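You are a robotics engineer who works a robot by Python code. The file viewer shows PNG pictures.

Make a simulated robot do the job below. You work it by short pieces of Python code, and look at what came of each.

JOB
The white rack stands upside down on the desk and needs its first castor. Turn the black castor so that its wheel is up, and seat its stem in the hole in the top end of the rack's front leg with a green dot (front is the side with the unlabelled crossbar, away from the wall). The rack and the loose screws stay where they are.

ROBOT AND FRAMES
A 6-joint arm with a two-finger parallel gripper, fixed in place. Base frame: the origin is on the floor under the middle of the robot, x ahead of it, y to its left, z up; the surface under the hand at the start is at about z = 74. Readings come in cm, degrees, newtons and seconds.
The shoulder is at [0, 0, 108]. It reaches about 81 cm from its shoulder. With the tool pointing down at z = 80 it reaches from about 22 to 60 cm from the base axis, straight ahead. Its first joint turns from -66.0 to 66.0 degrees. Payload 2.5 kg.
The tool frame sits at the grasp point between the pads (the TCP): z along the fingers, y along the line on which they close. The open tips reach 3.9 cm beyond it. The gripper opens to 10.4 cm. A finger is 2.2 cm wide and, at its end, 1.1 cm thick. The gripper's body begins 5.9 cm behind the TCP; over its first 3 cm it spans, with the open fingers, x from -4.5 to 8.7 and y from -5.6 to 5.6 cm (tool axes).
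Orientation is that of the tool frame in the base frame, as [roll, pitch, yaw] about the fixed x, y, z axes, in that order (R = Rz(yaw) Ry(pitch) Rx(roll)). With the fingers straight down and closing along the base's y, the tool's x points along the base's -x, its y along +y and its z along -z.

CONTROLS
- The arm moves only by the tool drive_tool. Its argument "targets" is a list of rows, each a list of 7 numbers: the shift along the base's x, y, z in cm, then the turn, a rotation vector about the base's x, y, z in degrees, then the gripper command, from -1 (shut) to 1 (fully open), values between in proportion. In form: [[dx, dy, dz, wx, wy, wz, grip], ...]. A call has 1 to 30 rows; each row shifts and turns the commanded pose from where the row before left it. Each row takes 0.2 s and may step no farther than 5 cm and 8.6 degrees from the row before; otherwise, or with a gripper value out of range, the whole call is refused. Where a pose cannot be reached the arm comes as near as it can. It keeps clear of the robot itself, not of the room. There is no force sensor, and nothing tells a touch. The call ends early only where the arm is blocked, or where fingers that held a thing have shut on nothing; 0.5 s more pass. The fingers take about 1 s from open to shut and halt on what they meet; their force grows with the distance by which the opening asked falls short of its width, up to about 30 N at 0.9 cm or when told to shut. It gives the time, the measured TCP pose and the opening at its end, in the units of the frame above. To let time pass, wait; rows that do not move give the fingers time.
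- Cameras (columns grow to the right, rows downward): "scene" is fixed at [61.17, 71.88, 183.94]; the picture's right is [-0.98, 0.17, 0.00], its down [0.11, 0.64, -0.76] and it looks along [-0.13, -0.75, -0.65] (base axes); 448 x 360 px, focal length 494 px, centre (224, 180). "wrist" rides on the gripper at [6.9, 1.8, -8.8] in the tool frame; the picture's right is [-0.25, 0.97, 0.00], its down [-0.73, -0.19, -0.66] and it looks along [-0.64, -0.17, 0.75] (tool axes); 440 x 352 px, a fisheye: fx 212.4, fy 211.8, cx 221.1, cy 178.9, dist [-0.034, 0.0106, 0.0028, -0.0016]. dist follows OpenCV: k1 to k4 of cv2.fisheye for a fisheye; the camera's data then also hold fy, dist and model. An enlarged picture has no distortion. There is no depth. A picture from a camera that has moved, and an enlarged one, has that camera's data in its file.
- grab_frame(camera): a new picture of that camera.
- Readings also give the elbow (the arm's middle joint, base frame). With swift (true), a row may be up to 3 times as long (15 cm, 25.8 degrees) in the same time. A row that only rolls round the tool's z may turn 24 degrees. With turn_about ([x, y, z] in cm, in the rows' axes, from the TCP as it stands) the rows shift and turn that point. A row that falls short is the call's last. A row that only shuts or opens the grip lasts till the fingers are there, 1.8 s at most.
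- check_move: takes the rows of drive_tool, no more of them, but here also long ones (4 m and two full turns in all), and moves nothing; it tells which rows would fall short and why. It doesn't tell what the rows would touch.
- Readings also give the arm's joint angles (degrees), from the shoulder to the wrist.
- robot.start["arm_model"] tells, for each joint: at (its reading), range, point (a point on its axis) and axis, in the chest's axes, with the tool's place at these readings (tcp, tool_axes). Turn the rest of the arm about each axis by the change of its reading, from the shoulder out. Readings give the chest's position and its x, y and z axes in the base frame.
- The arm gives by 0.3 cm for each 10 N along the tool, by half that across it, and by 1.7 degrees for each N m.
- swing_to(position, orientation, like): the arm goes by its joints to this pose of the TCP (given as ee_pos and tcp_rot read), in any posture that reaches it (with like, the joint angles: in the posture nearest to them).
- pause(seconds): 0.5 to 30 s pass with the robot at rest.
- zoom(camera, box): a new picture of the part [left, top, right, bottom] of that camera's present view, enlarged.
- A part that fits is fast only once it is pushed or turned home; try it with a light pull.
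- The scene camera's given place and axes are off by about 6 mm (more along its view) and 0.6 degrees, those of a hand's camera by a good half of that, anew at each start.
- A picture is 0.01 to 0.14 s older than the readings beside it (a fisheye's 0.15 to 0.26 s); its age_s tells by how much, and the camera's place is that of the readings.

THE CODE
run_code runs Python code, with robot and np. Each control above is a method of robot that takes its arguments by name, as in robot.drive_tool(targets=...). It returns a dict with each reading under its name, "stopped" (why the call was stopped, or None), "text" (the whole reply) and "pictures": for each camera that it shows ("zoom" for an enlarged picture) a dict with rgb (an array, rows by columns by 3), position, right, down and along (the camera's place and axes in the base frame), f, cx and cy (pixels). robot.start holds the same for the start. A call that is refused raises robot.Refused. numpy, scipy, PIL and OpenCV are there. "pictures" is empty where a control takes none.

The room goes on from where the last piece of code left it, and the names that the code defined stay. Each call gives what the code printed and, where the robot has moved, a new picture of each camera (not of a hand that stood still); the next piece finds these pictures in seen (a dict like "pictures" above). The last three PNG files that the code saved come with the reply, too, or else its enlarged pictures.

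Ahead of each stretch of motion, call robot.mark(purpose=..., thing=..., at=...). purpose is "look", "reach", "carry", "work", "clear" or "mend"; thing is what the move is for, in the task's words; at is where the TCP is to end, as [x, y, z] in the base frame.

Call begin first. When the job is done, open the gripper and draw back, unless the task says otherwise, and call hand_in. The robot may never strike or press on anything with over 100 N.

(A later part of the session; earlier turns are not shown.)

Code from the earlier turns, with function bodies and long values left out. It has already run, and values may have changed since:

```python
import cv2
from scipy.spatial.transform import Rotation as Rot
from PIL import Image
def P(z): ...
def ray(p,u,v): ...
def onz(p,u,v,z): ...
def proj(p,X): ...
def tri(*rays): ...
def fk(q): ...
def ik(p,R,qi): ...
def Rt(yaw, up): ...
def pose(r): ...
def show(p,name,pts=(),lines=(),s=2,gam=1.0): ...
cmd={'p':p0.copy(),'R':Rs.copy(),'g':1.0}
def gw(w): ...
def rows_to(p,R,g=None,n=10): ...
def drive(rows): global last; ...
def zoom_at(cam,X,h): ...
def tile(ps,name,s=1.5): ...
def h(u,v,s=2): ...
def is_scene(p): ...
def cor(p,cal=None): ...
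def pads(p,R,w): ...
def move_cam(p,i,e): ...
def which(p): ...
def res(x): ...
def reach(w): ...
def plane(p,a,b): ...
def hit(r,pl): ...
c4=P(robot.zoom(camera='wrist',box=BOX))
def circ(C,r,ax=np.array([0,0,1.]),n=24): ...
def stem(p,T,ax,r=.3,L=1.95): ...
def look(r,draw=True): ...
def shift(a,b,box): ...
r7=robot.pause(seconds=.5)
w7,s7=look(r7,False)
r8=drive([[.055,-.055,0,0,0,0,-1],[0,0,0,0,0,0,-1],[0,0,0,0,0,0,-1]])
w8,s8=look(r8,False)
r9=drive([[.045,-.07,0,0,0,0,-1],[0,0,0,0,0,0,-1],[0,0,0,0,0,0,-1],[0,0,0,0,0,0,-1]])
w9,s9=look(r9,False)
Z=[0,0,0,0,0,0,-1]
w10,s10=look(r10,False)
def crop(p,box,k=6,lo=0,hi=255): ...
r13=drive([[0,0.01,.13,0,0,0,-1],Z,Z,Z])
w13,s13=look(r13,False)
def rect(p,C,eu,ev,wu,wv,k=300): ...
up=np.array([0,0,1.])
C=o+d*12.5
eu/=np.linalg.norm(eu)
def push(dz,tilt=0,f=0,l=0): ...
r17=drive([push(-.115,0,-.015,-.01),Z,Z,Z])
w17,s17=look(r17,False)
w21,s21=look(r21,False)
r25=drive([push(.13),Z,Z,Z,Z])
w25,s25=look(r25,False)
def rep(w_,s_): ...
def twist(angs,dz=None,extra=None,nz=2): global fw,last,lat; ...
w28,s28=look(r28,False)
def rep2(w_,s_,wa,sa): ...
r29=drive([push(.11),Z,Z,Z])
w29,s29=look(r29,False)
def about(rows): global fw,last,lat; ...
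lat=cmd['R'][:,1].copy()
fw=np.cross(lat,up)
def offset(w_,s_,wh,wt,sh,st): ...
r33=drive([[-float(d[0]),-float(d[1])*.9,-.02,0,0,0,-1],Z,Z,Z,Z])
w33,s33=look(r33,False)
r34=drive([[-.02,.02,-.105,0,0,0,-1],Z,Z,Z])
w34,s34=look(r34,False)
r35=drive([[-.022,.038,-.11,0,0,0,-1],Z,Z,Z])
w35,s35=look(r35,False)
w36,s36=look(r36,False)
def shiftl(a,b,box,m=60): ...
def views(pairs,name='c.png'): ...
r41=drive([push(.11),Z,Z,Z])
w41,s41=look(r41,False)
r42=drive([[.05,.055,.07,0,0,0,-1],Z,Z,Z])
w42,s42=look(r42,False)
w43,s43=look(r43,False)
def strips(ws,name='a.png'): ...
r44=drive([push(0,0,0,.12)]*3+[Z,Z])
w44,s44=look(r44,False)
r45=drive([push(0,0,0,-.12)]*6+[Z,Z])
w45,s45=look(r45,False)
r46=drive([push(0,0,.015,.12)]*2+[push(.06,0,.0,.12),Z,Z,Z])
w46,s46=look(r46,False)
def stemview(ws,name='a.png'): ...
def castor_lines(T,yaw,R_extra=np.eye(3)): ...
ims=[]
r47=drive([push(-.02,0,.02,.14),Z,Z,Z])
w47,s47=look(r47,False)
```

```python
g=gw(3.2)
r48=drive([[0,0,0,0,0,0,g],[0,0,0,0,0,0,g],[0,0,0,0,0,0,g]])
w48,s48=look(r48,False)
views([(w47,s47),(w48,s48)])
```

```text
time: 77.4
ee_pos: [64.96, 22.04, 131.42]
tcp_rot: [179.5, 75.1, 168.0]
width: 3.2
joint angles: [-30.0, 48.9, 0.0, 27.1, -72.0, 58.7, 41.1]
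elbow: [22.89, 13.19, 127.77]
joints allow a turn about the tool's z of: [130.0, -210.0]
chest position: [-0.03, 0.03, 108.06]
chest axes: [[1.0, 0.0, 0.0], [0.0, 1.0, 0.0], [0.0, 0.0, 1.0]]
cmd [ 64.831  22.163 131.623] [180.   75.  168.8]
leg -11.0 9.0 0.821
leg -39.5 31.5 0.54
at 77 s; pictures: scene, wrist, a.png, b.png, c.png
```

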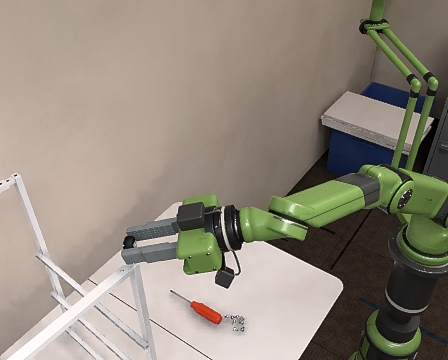

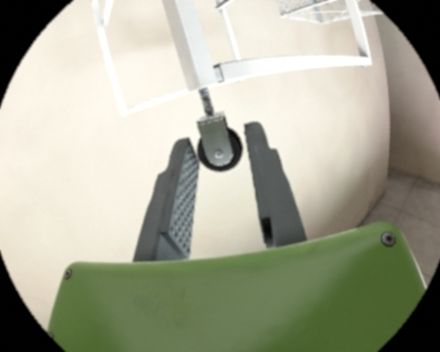

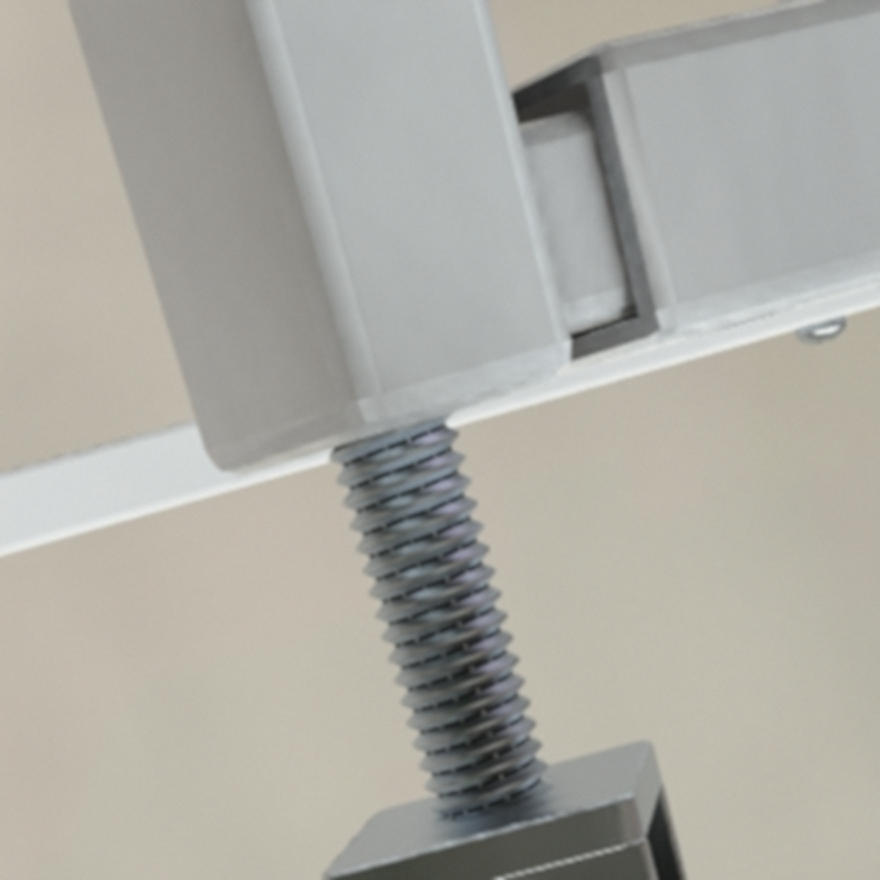

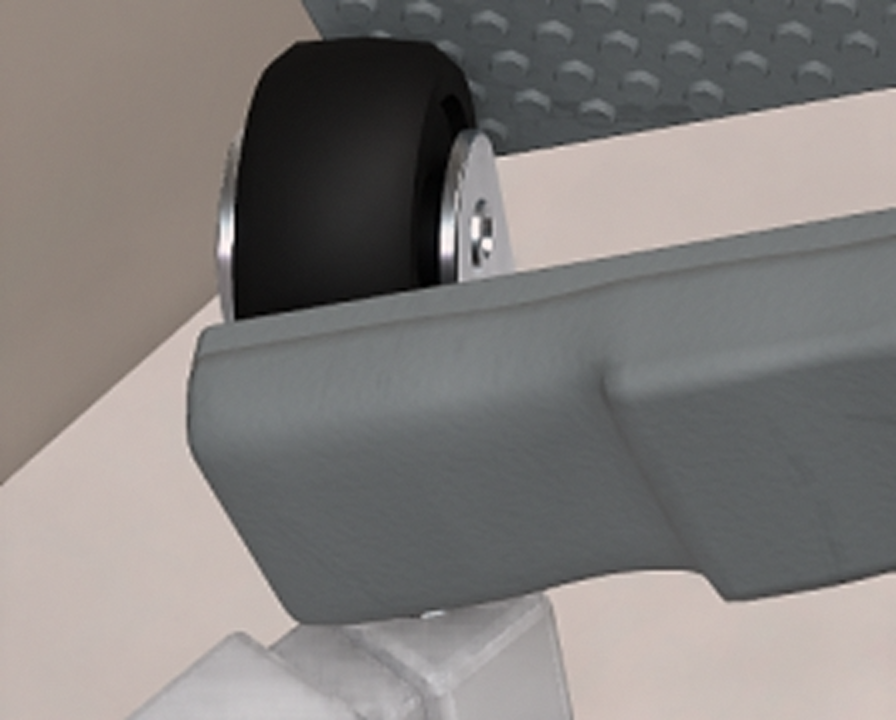

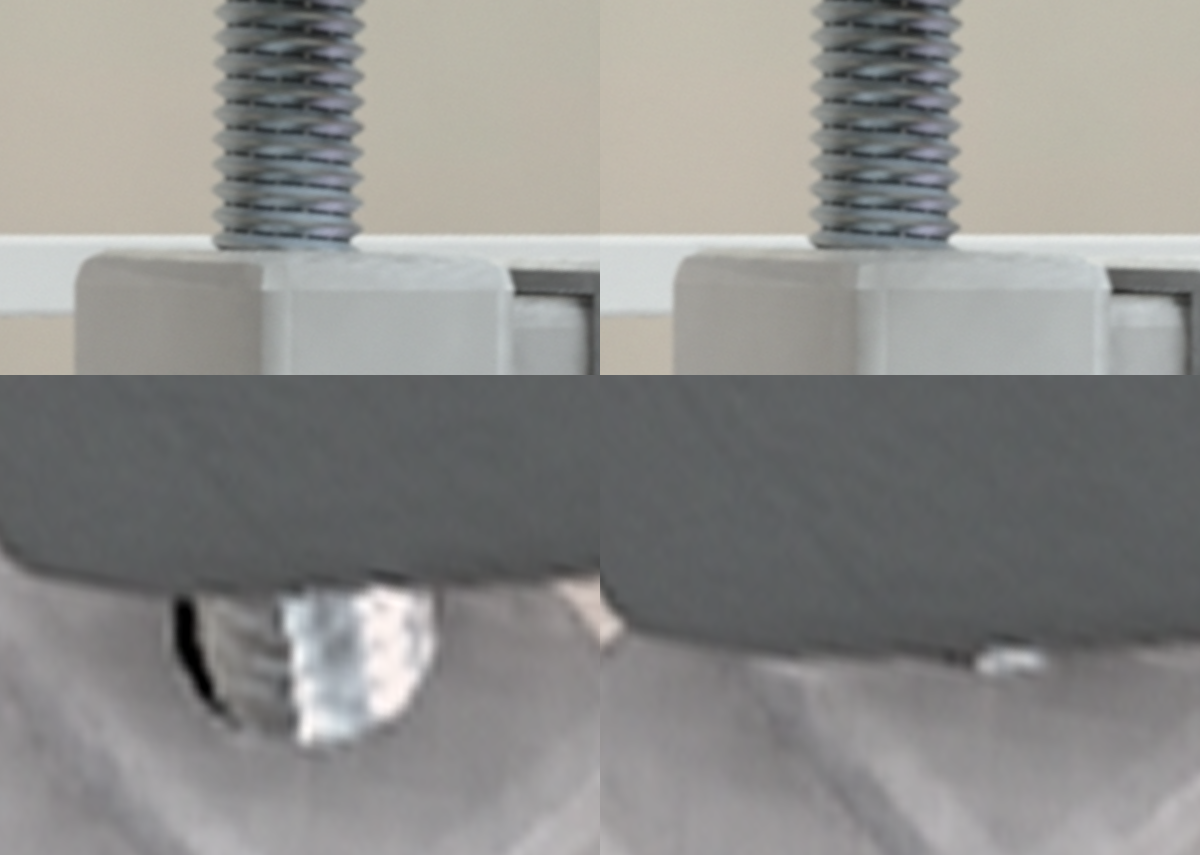

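```python
Wc=cmd['p']+cmd['R']@np.array([.025,0,2.07]);print(Wc)
ST={'yaw':-11.2,'up':75.,'wt':np.array([.025,0,2.07]),'W':Wc.copy()}
def plan(n,yaw=None,upa=None,wt=None,dW=(0,0,0),g=None,nz=0,ramp=3):
    e={'yaw':ST['yaw'] if yaw is None else yaw,'up':ST['up'] if upa is None else upa,'wt':ST['wt'] if wt is None else np.array(wt,float),'W':ST['W']+np.array(dW)}
    g=cmd['g'] if g is None else g
    v=np.minimum(np.minimum(np.arange(n)+.6,n-np.arange(n)-.4),ramp);ss=np.cumsum(v)/v.sum()
    rows=[];p,R=cmd['p'],cmd['R'];PP=[]
    for u in ss:
        m={k:ST[k]*(1-u)+e[k]*u for k in e};R2=Rt(m['yaw'],m['up']);p2=m['W']-R2@m['wt']
        rows.append([*map(float,p2-p),*map(float,np.degrees(Rot.from_matrix(R2@R.T).as_rotvec())),float(g)]);p,R=p2,R2;PP.append((p2,R2))
    return rows+[[0,0,0,0,0,0,float(g)]]*nz,e,PP
def go(pl):
    global lat,fw
    r=drive(pl[0]);ST.update(pl[1]);lat=cmd['R'][:,1].copy();fw=np.cross(lat,up);return r
pl=plan(22,yaw=49,upa=80,wt=[0,0,1.25],g=gw(4.4),nz=2)
q=np.array(r48['joint angles'])
for pp,RR in pl[2]:
    q,e=ik(pp,RR,q);print(q.round(1),e)
for y in(-11,-13,-15,-17):
    print(y,ik(Wc-Rt(y,80)@np.array([0,0,1.25]),Rt(y,80),np.array(r48['joint angles'])))
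print(robot.check_move(targets=pl[0])['text'])
```

```text
[ 66.786  21.776 131.063]
[-29.9  47.6   0.   29.4 -71.5  57.   41.9] 0.0
[-29.3  45.7   0.   33.4 -70.7  53.4  43.8] 0.0
[-28.3  43.2   0.   38.5 -68.9  47.9  45.8] 0.0
[-27.2  41.    0.   43.  -66.5  42.1  46.9] 0.0
[-25.9  39.2   0.   46.5 -63.3  36.6  46.8] 0.0
[-24.7  37.9   0.   49.2 -59.3  31.3  45.4] 0.0
[-23.3  36.8   0.   51.4 -53.8  26.3  42.2] 0.0
[-21.9  36.    0.   53.1 -46.1  21.8  36.4] 0.0
[-20.5  35.5   0.   54.2 -34.7  17.8  26.6] 0.0
[-19.1  35.2   0.   55.  -18.4  15.   11.2] 0.0
[-17.7  35.2   0.   55.3   2.2  14.   -9.4] 0.0
[-16.3  35.4   0.   55.1  22.1  15.1 -30.3] 0.0
[-14.9  35.8   0.   54.6  36.7  17.9 -46.8] 0.0
[-13.5  36.5   0.   53.6  45.8  21.7 -58.2] 0.0
[-12.1  37.4   0.   52.2  51.   26.1 -66.1] 0.0
[-10.9  38.6   0.   50.2  53.9  30.8 -71.7] 0.0
[ -9.6  40.1   0.   47.8  55.1  35.8 -75.7] 0.0
[ -8.5  41.8   0.   44.7  55.3  40.9 -78.5] 0.0
[ -7.4  44.    0.   40.8  54.7  46.1 -80.5] 0.0
[ -6.5  46.3   0.   36.5  53.6  50.8 -81.4] 0.0
[ -6.   48.    0.   33.2  52.6  53.9 -81.6] 0.0
[ -5.8  48.7   0.   31.9  52.2  55.  -81.6] 0.0
-11 (array([-29.727,  46.671,   0.   ,  35.885, -80.835,  51.447,  54.699]), 0.0)
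-13 (array([-30.343,  48.837,   0.   ,  31.556, -81.4  ,  55.288,  52.199]), 0.0)
-15 (array([-30.926,  51.678,   0.   ,  25.748, -81.705,  59.499,  48.687]), 0.0)
-17 (array([-31.478,  57.215,   0.   ,  13.977, -80.858,  65.43 ,  41.146]), 0.0)
every row is in reach
at 77 s; pictures: scene, wrist
```

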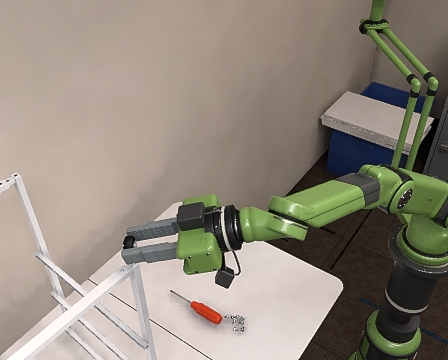

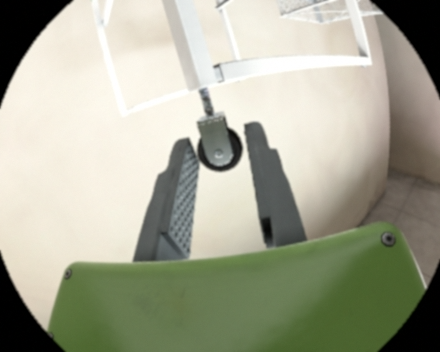

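```python
robot.mark(purpose='reach',thing='black castor, new hold to turn its stem in',at=[float(x) for x in pl[2][-1][0]])
r49=go(pl)
WB2=[165,62,275,172]
def look2(r):
    p,R=pose(r)
    w=cor(P(robot.zoom(camera='wrist',box=WB2)));s_=cor(P(robot.zoom(camera='scene',box=[108,226,160,268])))
    wz=cor(P(robot.zoom(camera='wrist',box=[178,68,238,128])))
    show(w,'a.png');show(s_,'b.png');show(wz,'c.png');return w,s_,wz
W49,S49,Z49=look2(r49)
```

```text
time: 82.3
ee_pos: [66.09, 21.0, 131.1]
tcp_rot: [179.4, 79.7, -131.7]
width: 4.4
joint angles: [-5.9, 49.7, 0.0, 30.0, 51.1, 55.5, -80.4]
elbow: [27.11, 2.94, 127.43]
joints allow a turn about the tool's z of: [250.0, -90.0]
chest position: [-0.03, 0.03, 108.06]
chest axes: [[1.0, 0.0, 0.0], [0.0, 1.0, 0.0], [0.0, 0.0, 1.0]]
cmd [ 65.979  20.847 131.28 ] [ 180.   80. -131.]
at 82 s; pictures: scene, wrist, a.png, b.png, c.png
```

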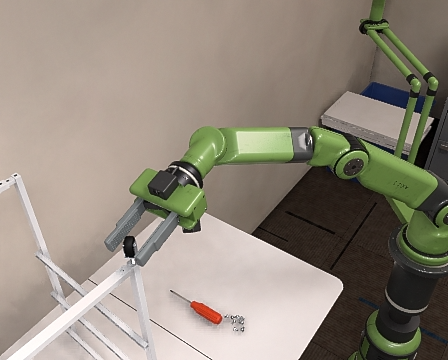

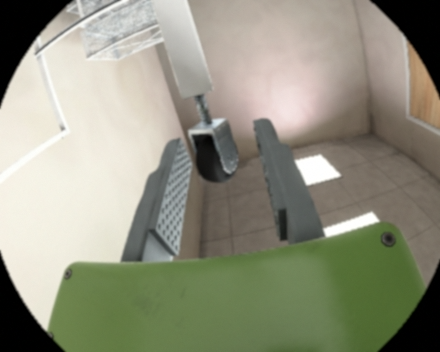

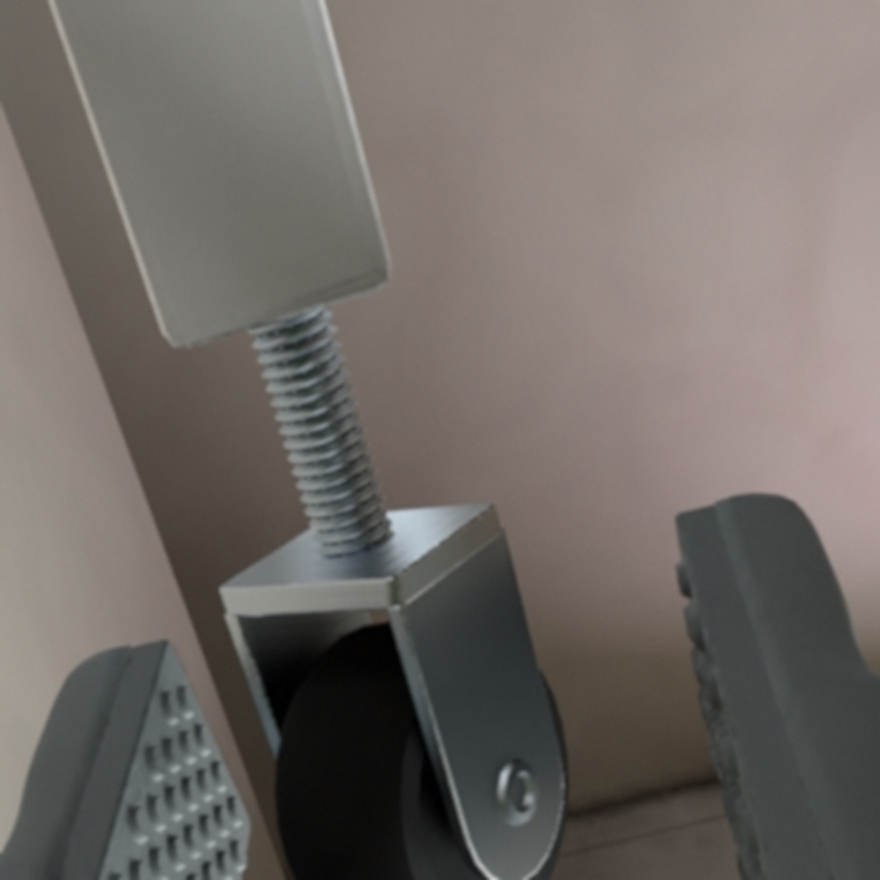

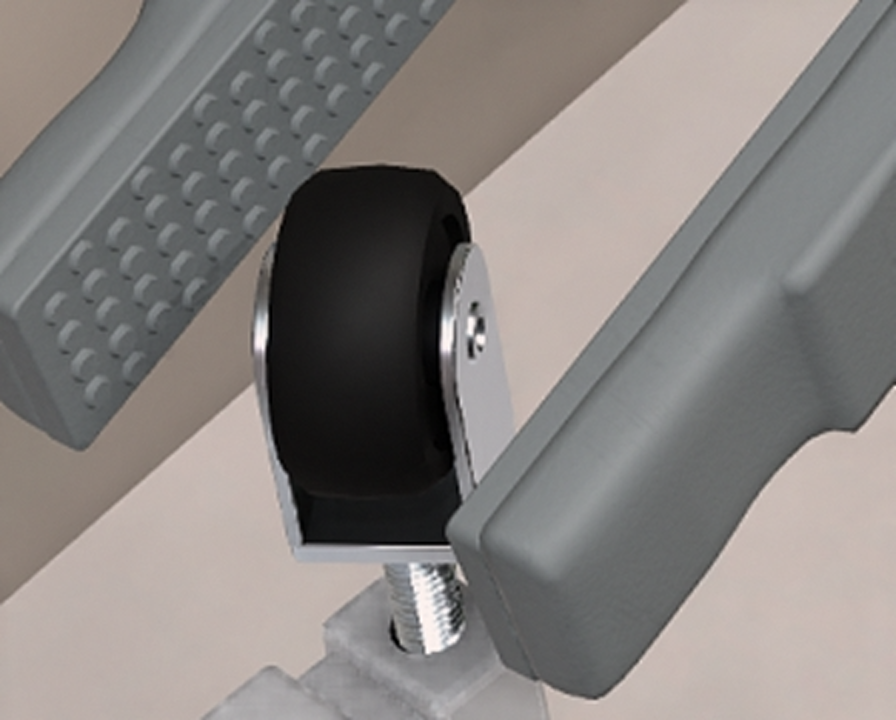

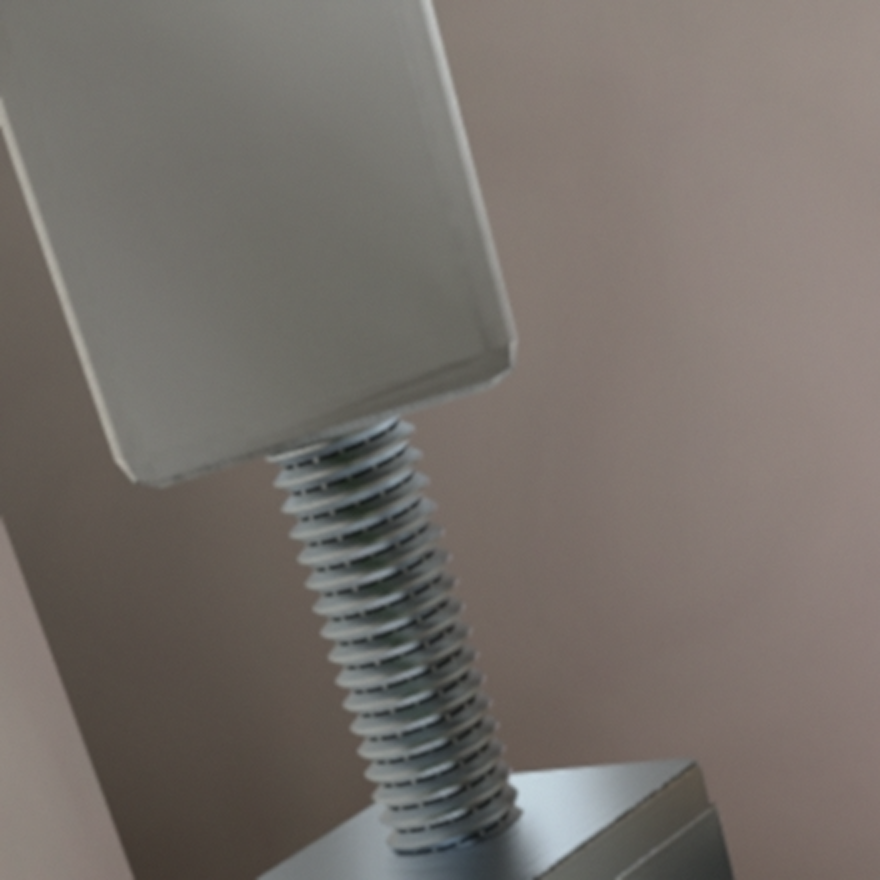

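```python
Cs=[];Rs_=[]
for r,w_ in((r7,w7),(r8,w8),(r9,w9),(r13,w13),(r17,w17),(r25,w25),(r29,w29),(r33,w33),(r34,w34),(r35,w35),(r41,w41),(r42,w42),(r47,w47),(r48,w48),(r49,W49)):
    p,R=pose(r);Cs.append(R.T@(w_['position']-p));Rs_.append(R.T@np.array([w_['right'],w_['down'],w_['along']]).T)
CT=np.mean(Cs,0);RT=Rot.from_matrix(np.array(Rs_)).mean().as_matrix();print(CT,np.std(Cs,0))
def tcam(p):
    q=dict(p);q['position']=CT;q['right'],q['down'],q['along']=RT.T;return q
def stem_in_tool(p,rim,base,upa,L=1.8):
    a=np.radians(90-upa);ax=np.array([np.cos(a),0,np.sin(a)]);f=np.array([-np.sin(a),0,np.cos(a)])
    o,d1=ray(tcam(p),*h(*rim));_,d2=ray(tcam(p),*h(*base));d1/=d1@f;d2/=d2@f
    D=L/((d1-d2)@ax);A1,A2=o+D*d1,o+D*d2
    return A1,A2,A2+(A2-A1)/L*2.03
print(stem_in_tool(w47,(394,438),(491,794),75))
print(stem_in_tool(Z49,(338,431),(452,832),80))
o,d=ray(tcam(c4),*h(444,704));print('axle cap y',o+d*(2.07-.86*np.cos(np.radians(15))-o[2])/d[2])
p,R=pose(r49)
show(S49,'b.png',lines=castor_lines(onz(S49,*h(429,626),127.05)-.2*up,-11.2)+pads(p,R,4.4))
print(R.T@(onz(S49,*h(429,626),127.05)+3.83*up-p))
```

```text
[ 6.859  1.735 -8.86 ] [0.08  0.07  0.096]
(array([ 3.378, -0.32 ,  4.261]), array([ 1.64 , -0.316,  3.795]), array([-0.321, -0.312,  3.27 ]))
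(array([ 3.597, -0.357,  2.435]), array([ 1.824, -0.381,  2.123]), array([-0.175, -0.408,  1.77 ]))
axle cap y [ 0.133 -0.075  1.239]
[ 0.023 -0.281  1.102]
at 82 s; pictures: b.png
```

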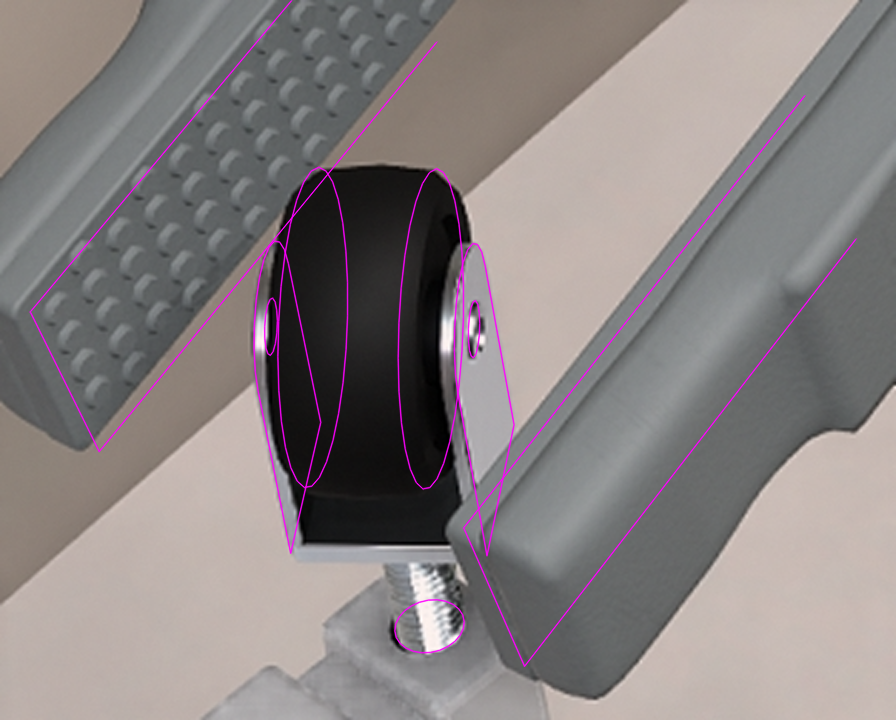

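```python
def rebase(wt):
    ST['wt']=np.array(wt,float);ST['W']=cmd['p']+cmd['R']@ST['wt']
rebase([0,-.17,1.07])
r50=go(plan(1,wt=[0,0,1.1],g=gw(3.1),nz=3))
W50,S50,Z50=look2(r50)
def overlay(wt,alpha,upa=80,name='a.png',box=[160,75,280,195],w=None):
    p=tcam(P(robot.zoom(camera='wrist',box=box)));p['position']=CT+np.array([0,.075,0])
    R=Rt(0,upa)
    L=[[R.T@X+np.array(wt) for X in l] for l in castor_lines(-4.03*up,-alpha)]
    if w:L+=pads(np.zeros(3),np.eye(3),w)
    show(p,name,lines=L,gam=.8);return p
o50=overlay([0,0,1.1],60,w=r50['width'])
```

```text
time: 83.2
ee_pos: [66.24, 20.86, 131.0]
tcp_rot: [179.4, 79.7, -131.7]
width: 3.12
joint angles: [-5.7, 50.0, 0.0, 29.3, 50.8, 55.8, -80.1]
elbow: [26.95, 2.75, 127.0]
joints allow a turn about the tool's z of: [250.0, -90.0]
chest position: [-0.03, 0.03, 108.06]
chest axes: [[1.0, 0.0, 0.0], [0.0, 1.0, 0.0], [0.0, 0.0, 1.0]]
cmd [ 66.088  20.713 131.285] [ 180.   80. -131.]
at 83 s; pictures: scene, wrist, b.png, c.png, a.png
```

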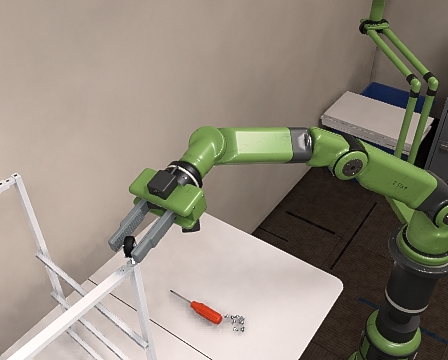

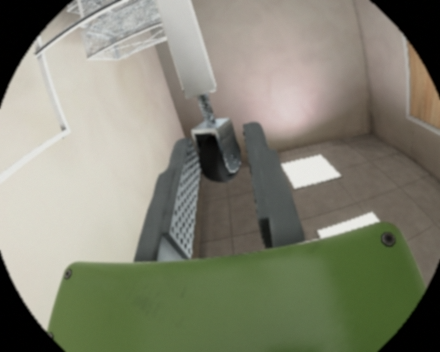

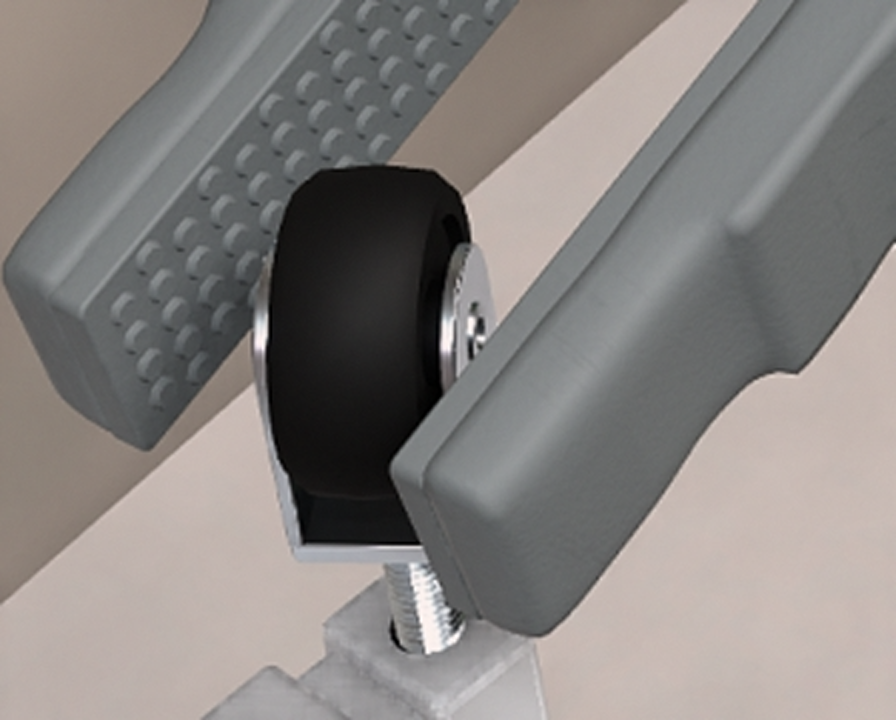

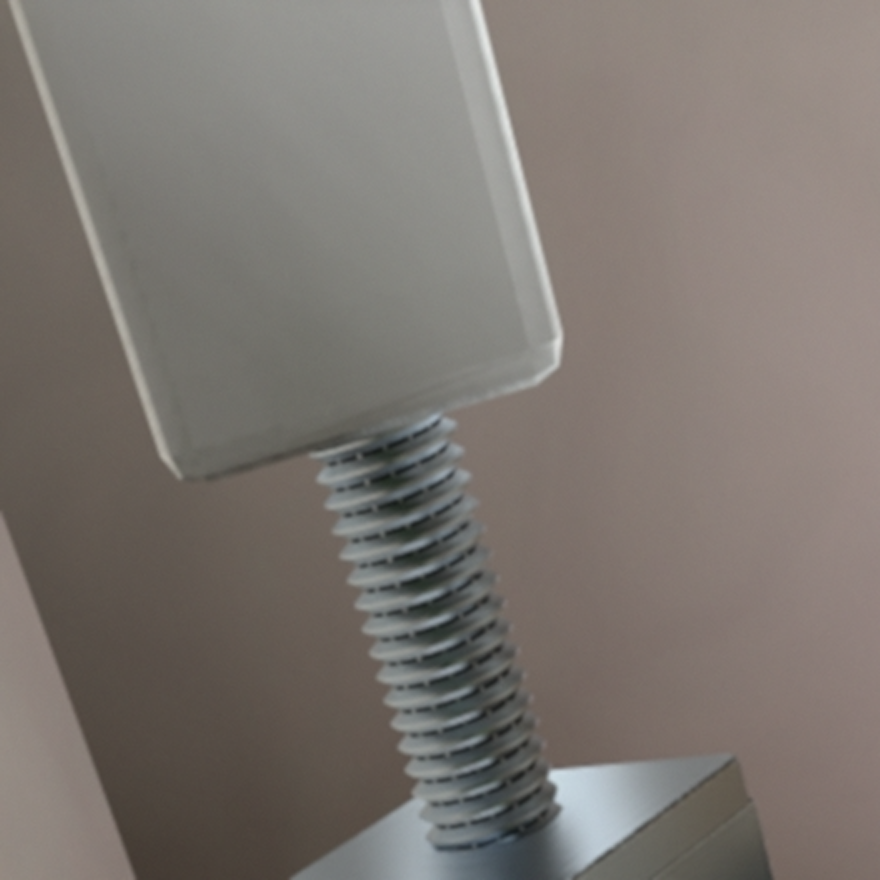

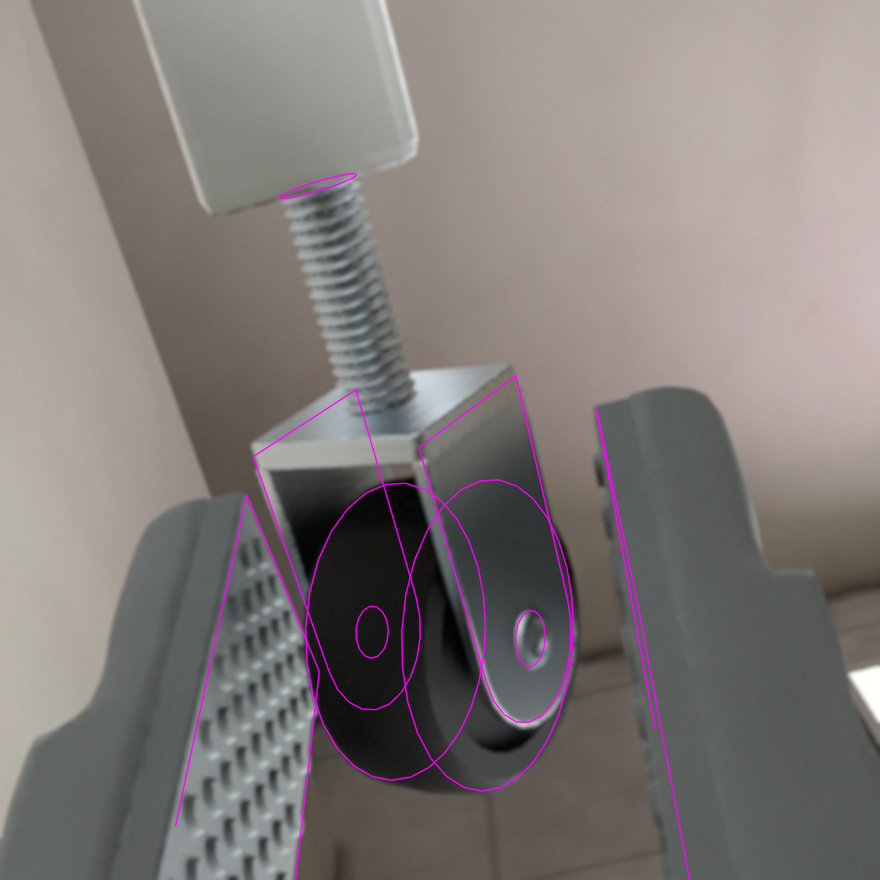

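```python
r51=drive([[0,0,0,0,0,0,gw(w)] for w in(2.45,2.05,1.5,1.5)])
W51,S51,Z51=look2(r51);o51=overlay([0,0,1.1],60,w=r51['width'])
```

```text
time: 84.6
ee_pos: [66.24, 20.87, 131.0]
tcp_rot: [179.4, 79.7, -131.7]
width: 2.1
joint angles: [-5.8, 50.0, 0.0, 29.4, 50.8, 55.7, -80.1]
elbow: [26.95, 2.75, 127.0]
joints allow a turn about the tool's z of: [250.0, -90.0]
chest position: [-0.03, 0.03, 108.06]
chest axes: [[1.0, 0.0, 0.0], [0.0, 1.0, 0.0], [0.0, 0.0, 1.0]]
cmd [ 66.088  20.713 131.285] [ 180.   80. -131.]
at 85 s; pictures: scene, wrist, b.png, c.png, a.png
```

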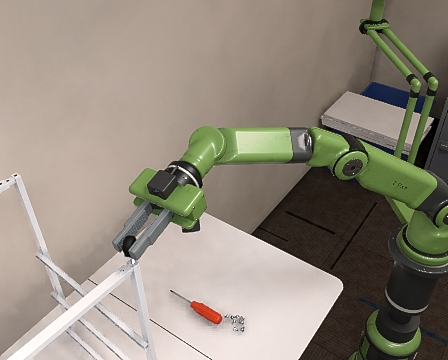

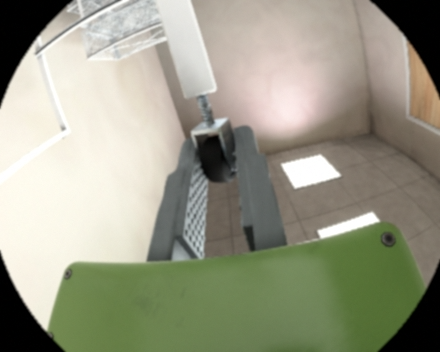

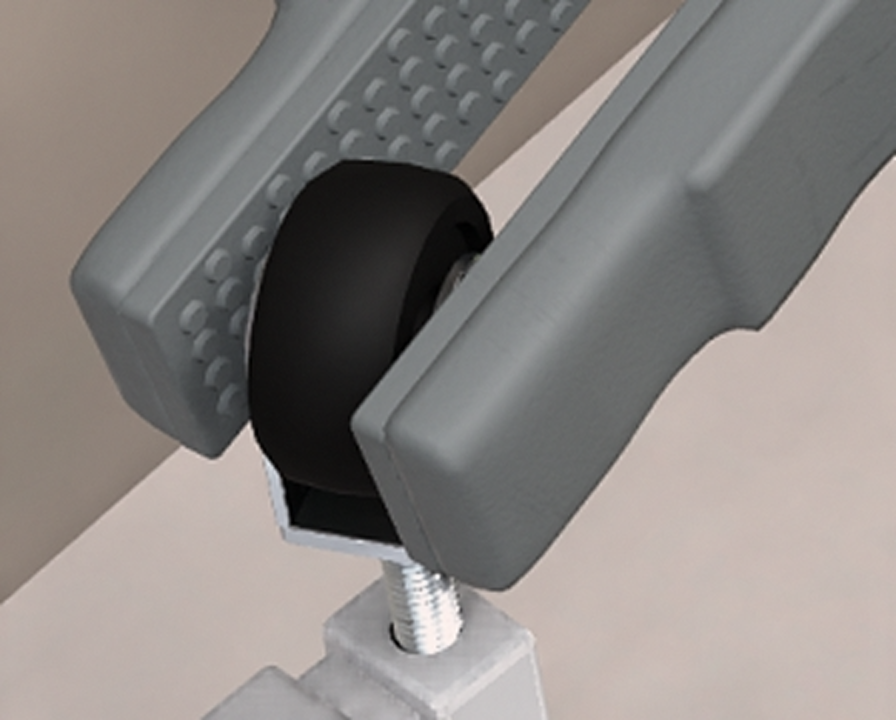

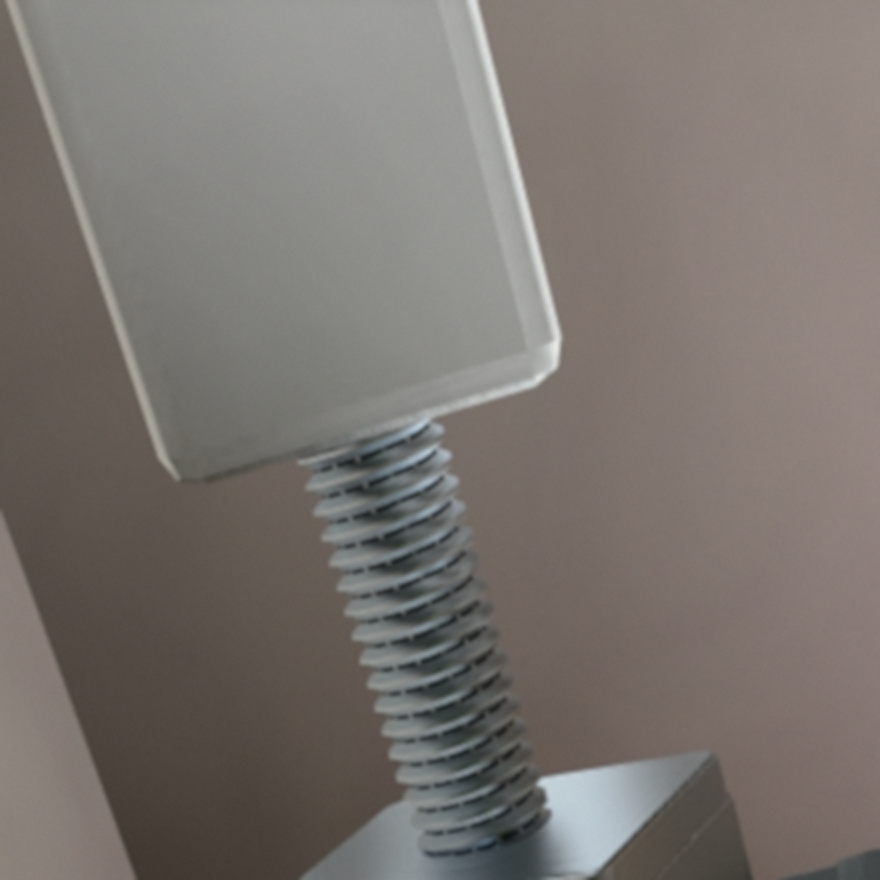

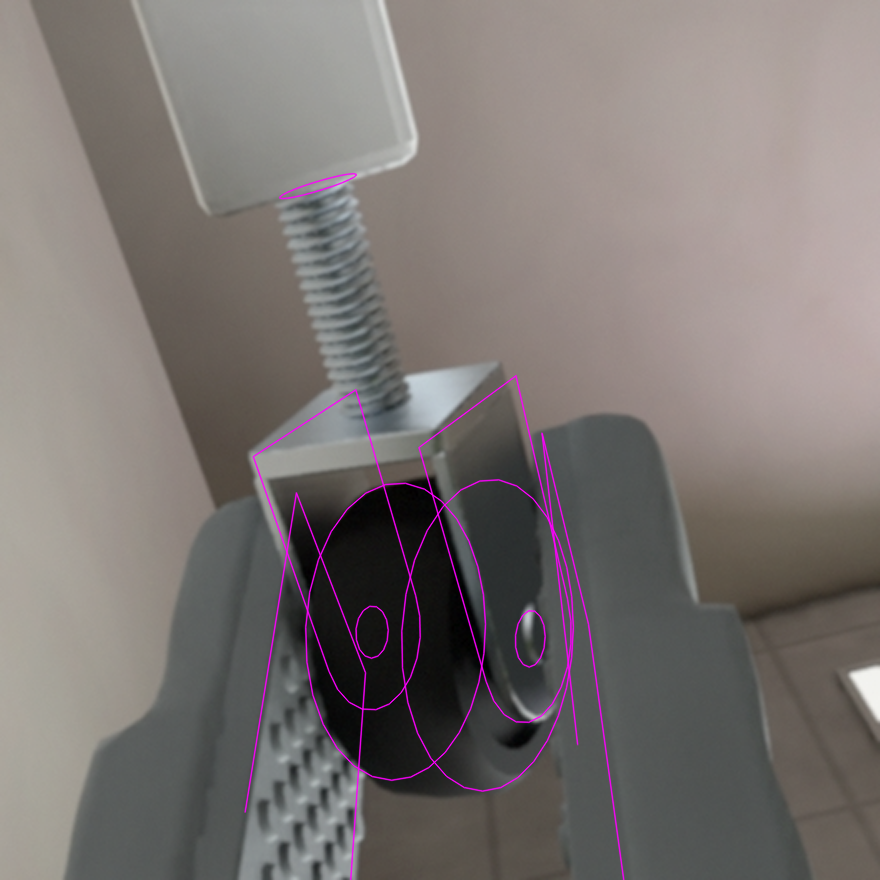

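```python
robot.mark(purpose='work',thing="turn the castor's stem home in the hole of the front leg",at=[float(x) for x in ST['W']-Rt(-12,80)@ST['wt']])
ST['wt']=np.array([0,0,1.1])
r52=go(plan(3,dW=[0,0,-.3],g=-1,nz=2))
W52,S52,Z52=look2(r52)
r53=go(plan(24,yaw=-12,nz=2))
W53,S53,Z53=look2(r53)
o,d=ray(Z50,*h(382,432));C2=o+d*11.0;eu2=np.cross(up,d);eu2/=np.linalg.norm(eu2)
def strips2(ws,name='c.png',k=600):
    ims=[]
    for w_ in ws:
        q=dict(Z50);q['rgb']=w_['rgb'];im=rect(q,C2,eu2,up,1.1,(-.3,.25),k)
        ims.append(np.clip((im.astype(float)-60)*1.5,0,255).astype(np.uint8))
    Image.fromarray(np.vstack(ims)).save(name)
strips2([Z50,Z52,Z53])
```

```text
time: 86.4
ee_pos: [66.19, 20.61, 131.07]
tcp_rot: [-179.6, 80.1, -130.6]
width: 1.71
joint angles: [-5.7, 49.4, 0.0, 31.0, 52.3, 55.2, -81.7]
elbow: [26.69, 2.6, 127.46]
joints allow a turn about the tool's z of: [250.0, -90.0]
chest position: [-0.03, 0.03, 108.06]
chest axes: [[1.0, 0.0, 0.0], [0.0, 1.0, 0.0], [0.0, 0.0, 1.0]]
cmd [ 66.088  20.713 130.985] [ 180.   80. -131.]
time: 91.8
ee_pos: [65.81, 21.88, 131.12]
tcp_rot: [-179.7, 80.3, 168.6]
width: 1.71
joint angles: [-29.6, 47.4, 0.0, 35.1, -81.5, 52.0, 54.8]
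elbow: [22.99, 13.06, 128.05]
joints allow a turn about the tool's z of: [120.0, -220.0]
chest position: [-0.04, 0.03, 108.06]
chest axes: [[1.0, 0.0, 0.0001], [0.0, 1.0, 0.0], [-0.0001, 0.0, 1.0]]
cmd [ 65.739  21.756 130.985] [180.  80. 168.]
at 92 s; pictures: scene, wrist, a.png, b.png, c.png
```

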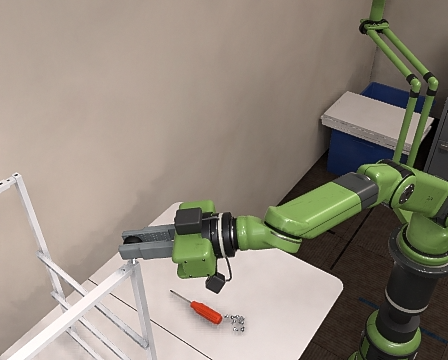

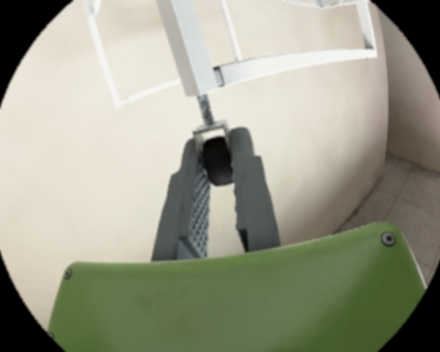

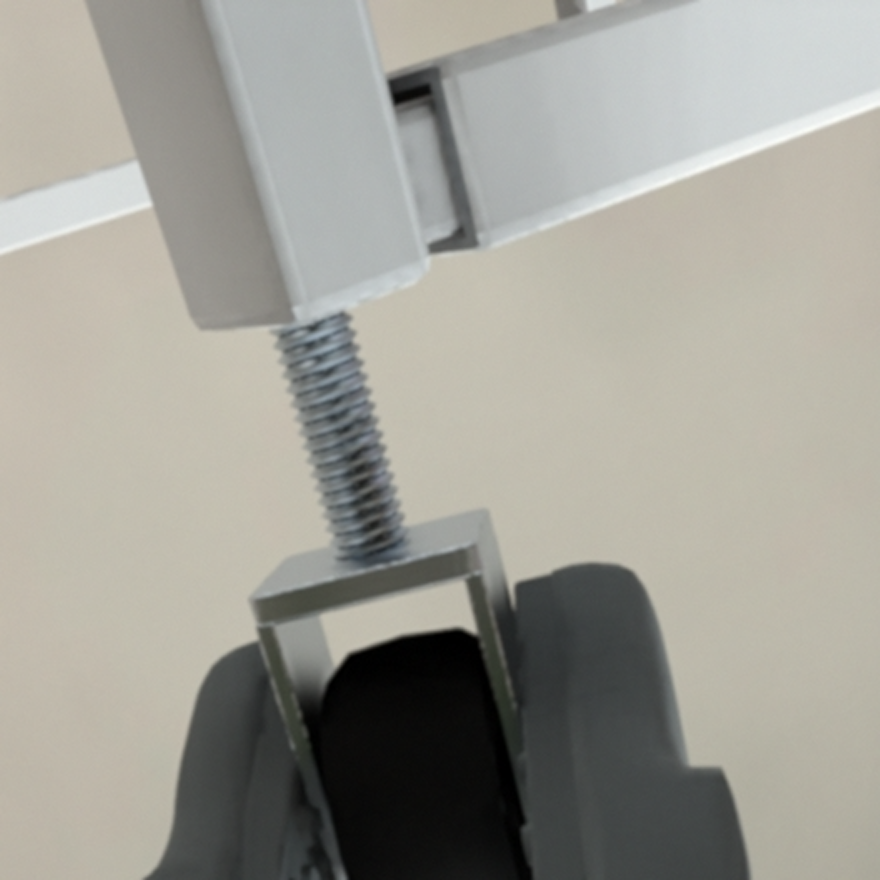

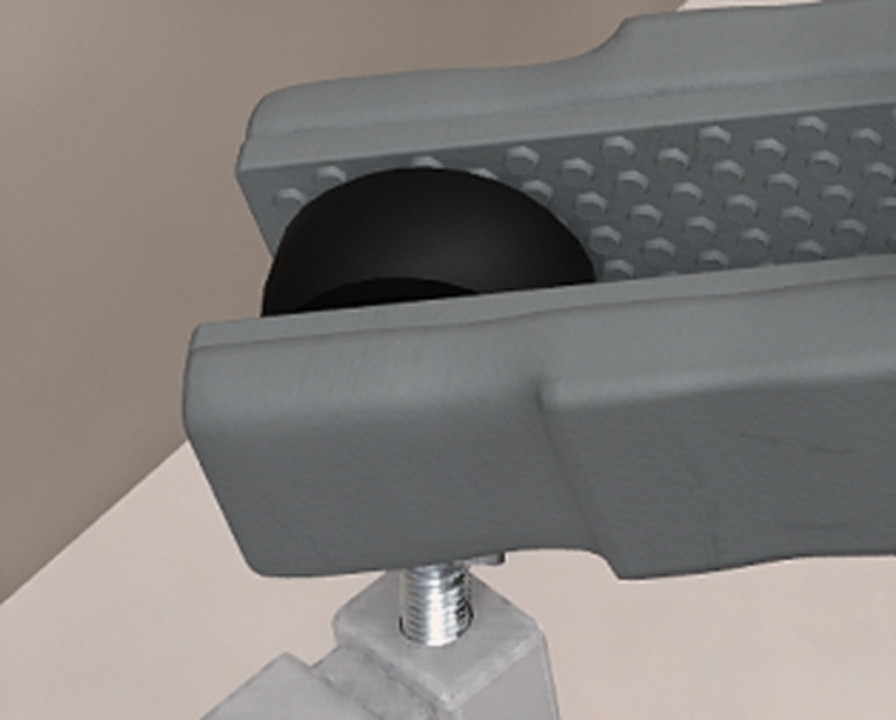

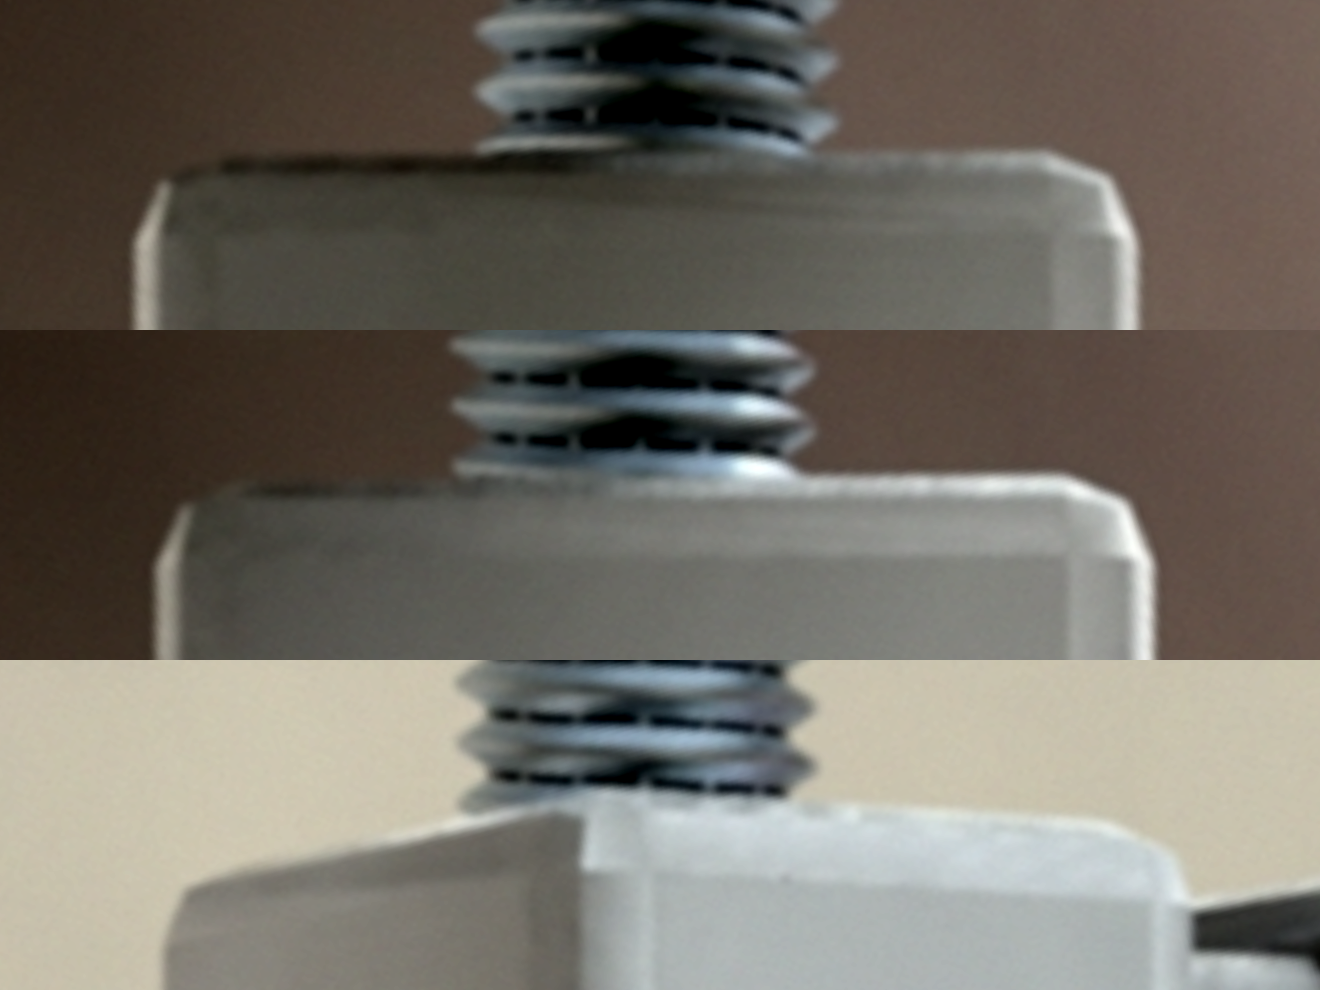

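```python
def Ry(a): return Rot.from_euler('y',a,degrees=True).as_matrix()
ims=[]
for s_,uv,yaw,hy,tl in((S52,(424,623),-41,49,-5),(S53,(437,617),-101.5,-11.5,-5.5)):
    ax=np.array([-np.sin(np.radians(hy)),np.cos(np.radians(hy)),0]);Rx=Rot.from_rotvec(np.radians(tl)*ax).as_matrix()
    show(s_,'b.png',lines=castor_lines(onz(s_,*h(*uv),127.05)-.2*Rx@up,yaw,Rx));ims.append(np.array(Image.open('b.png'))[:,150:750])
Image.fromarray(np.hstack(ims)).save('b.png')
def overlay(wt,alpha,upa=80,name='a.png',box=[160,75,280,195],w=None):
    p=tcam(P(robot.zoom(camera='wrist',box=box)));p['position']=CT+np.array([0,.075,0])
    R=Rt(0,upa)
    L=[[R.T@X+np.array(wt) for X in l] for l in castor_lines(-4.03*up,-alpha)]
    if w:L+=pads(np.zeros(3),np.eye(3),w)
    show(p,name,lines=L,gam=.8);return p
o53=overlay([0.05,0,.72],90,upa=74.5,w=1.71)
```

```text
at 92 s; pictures: b.png, a.png
```

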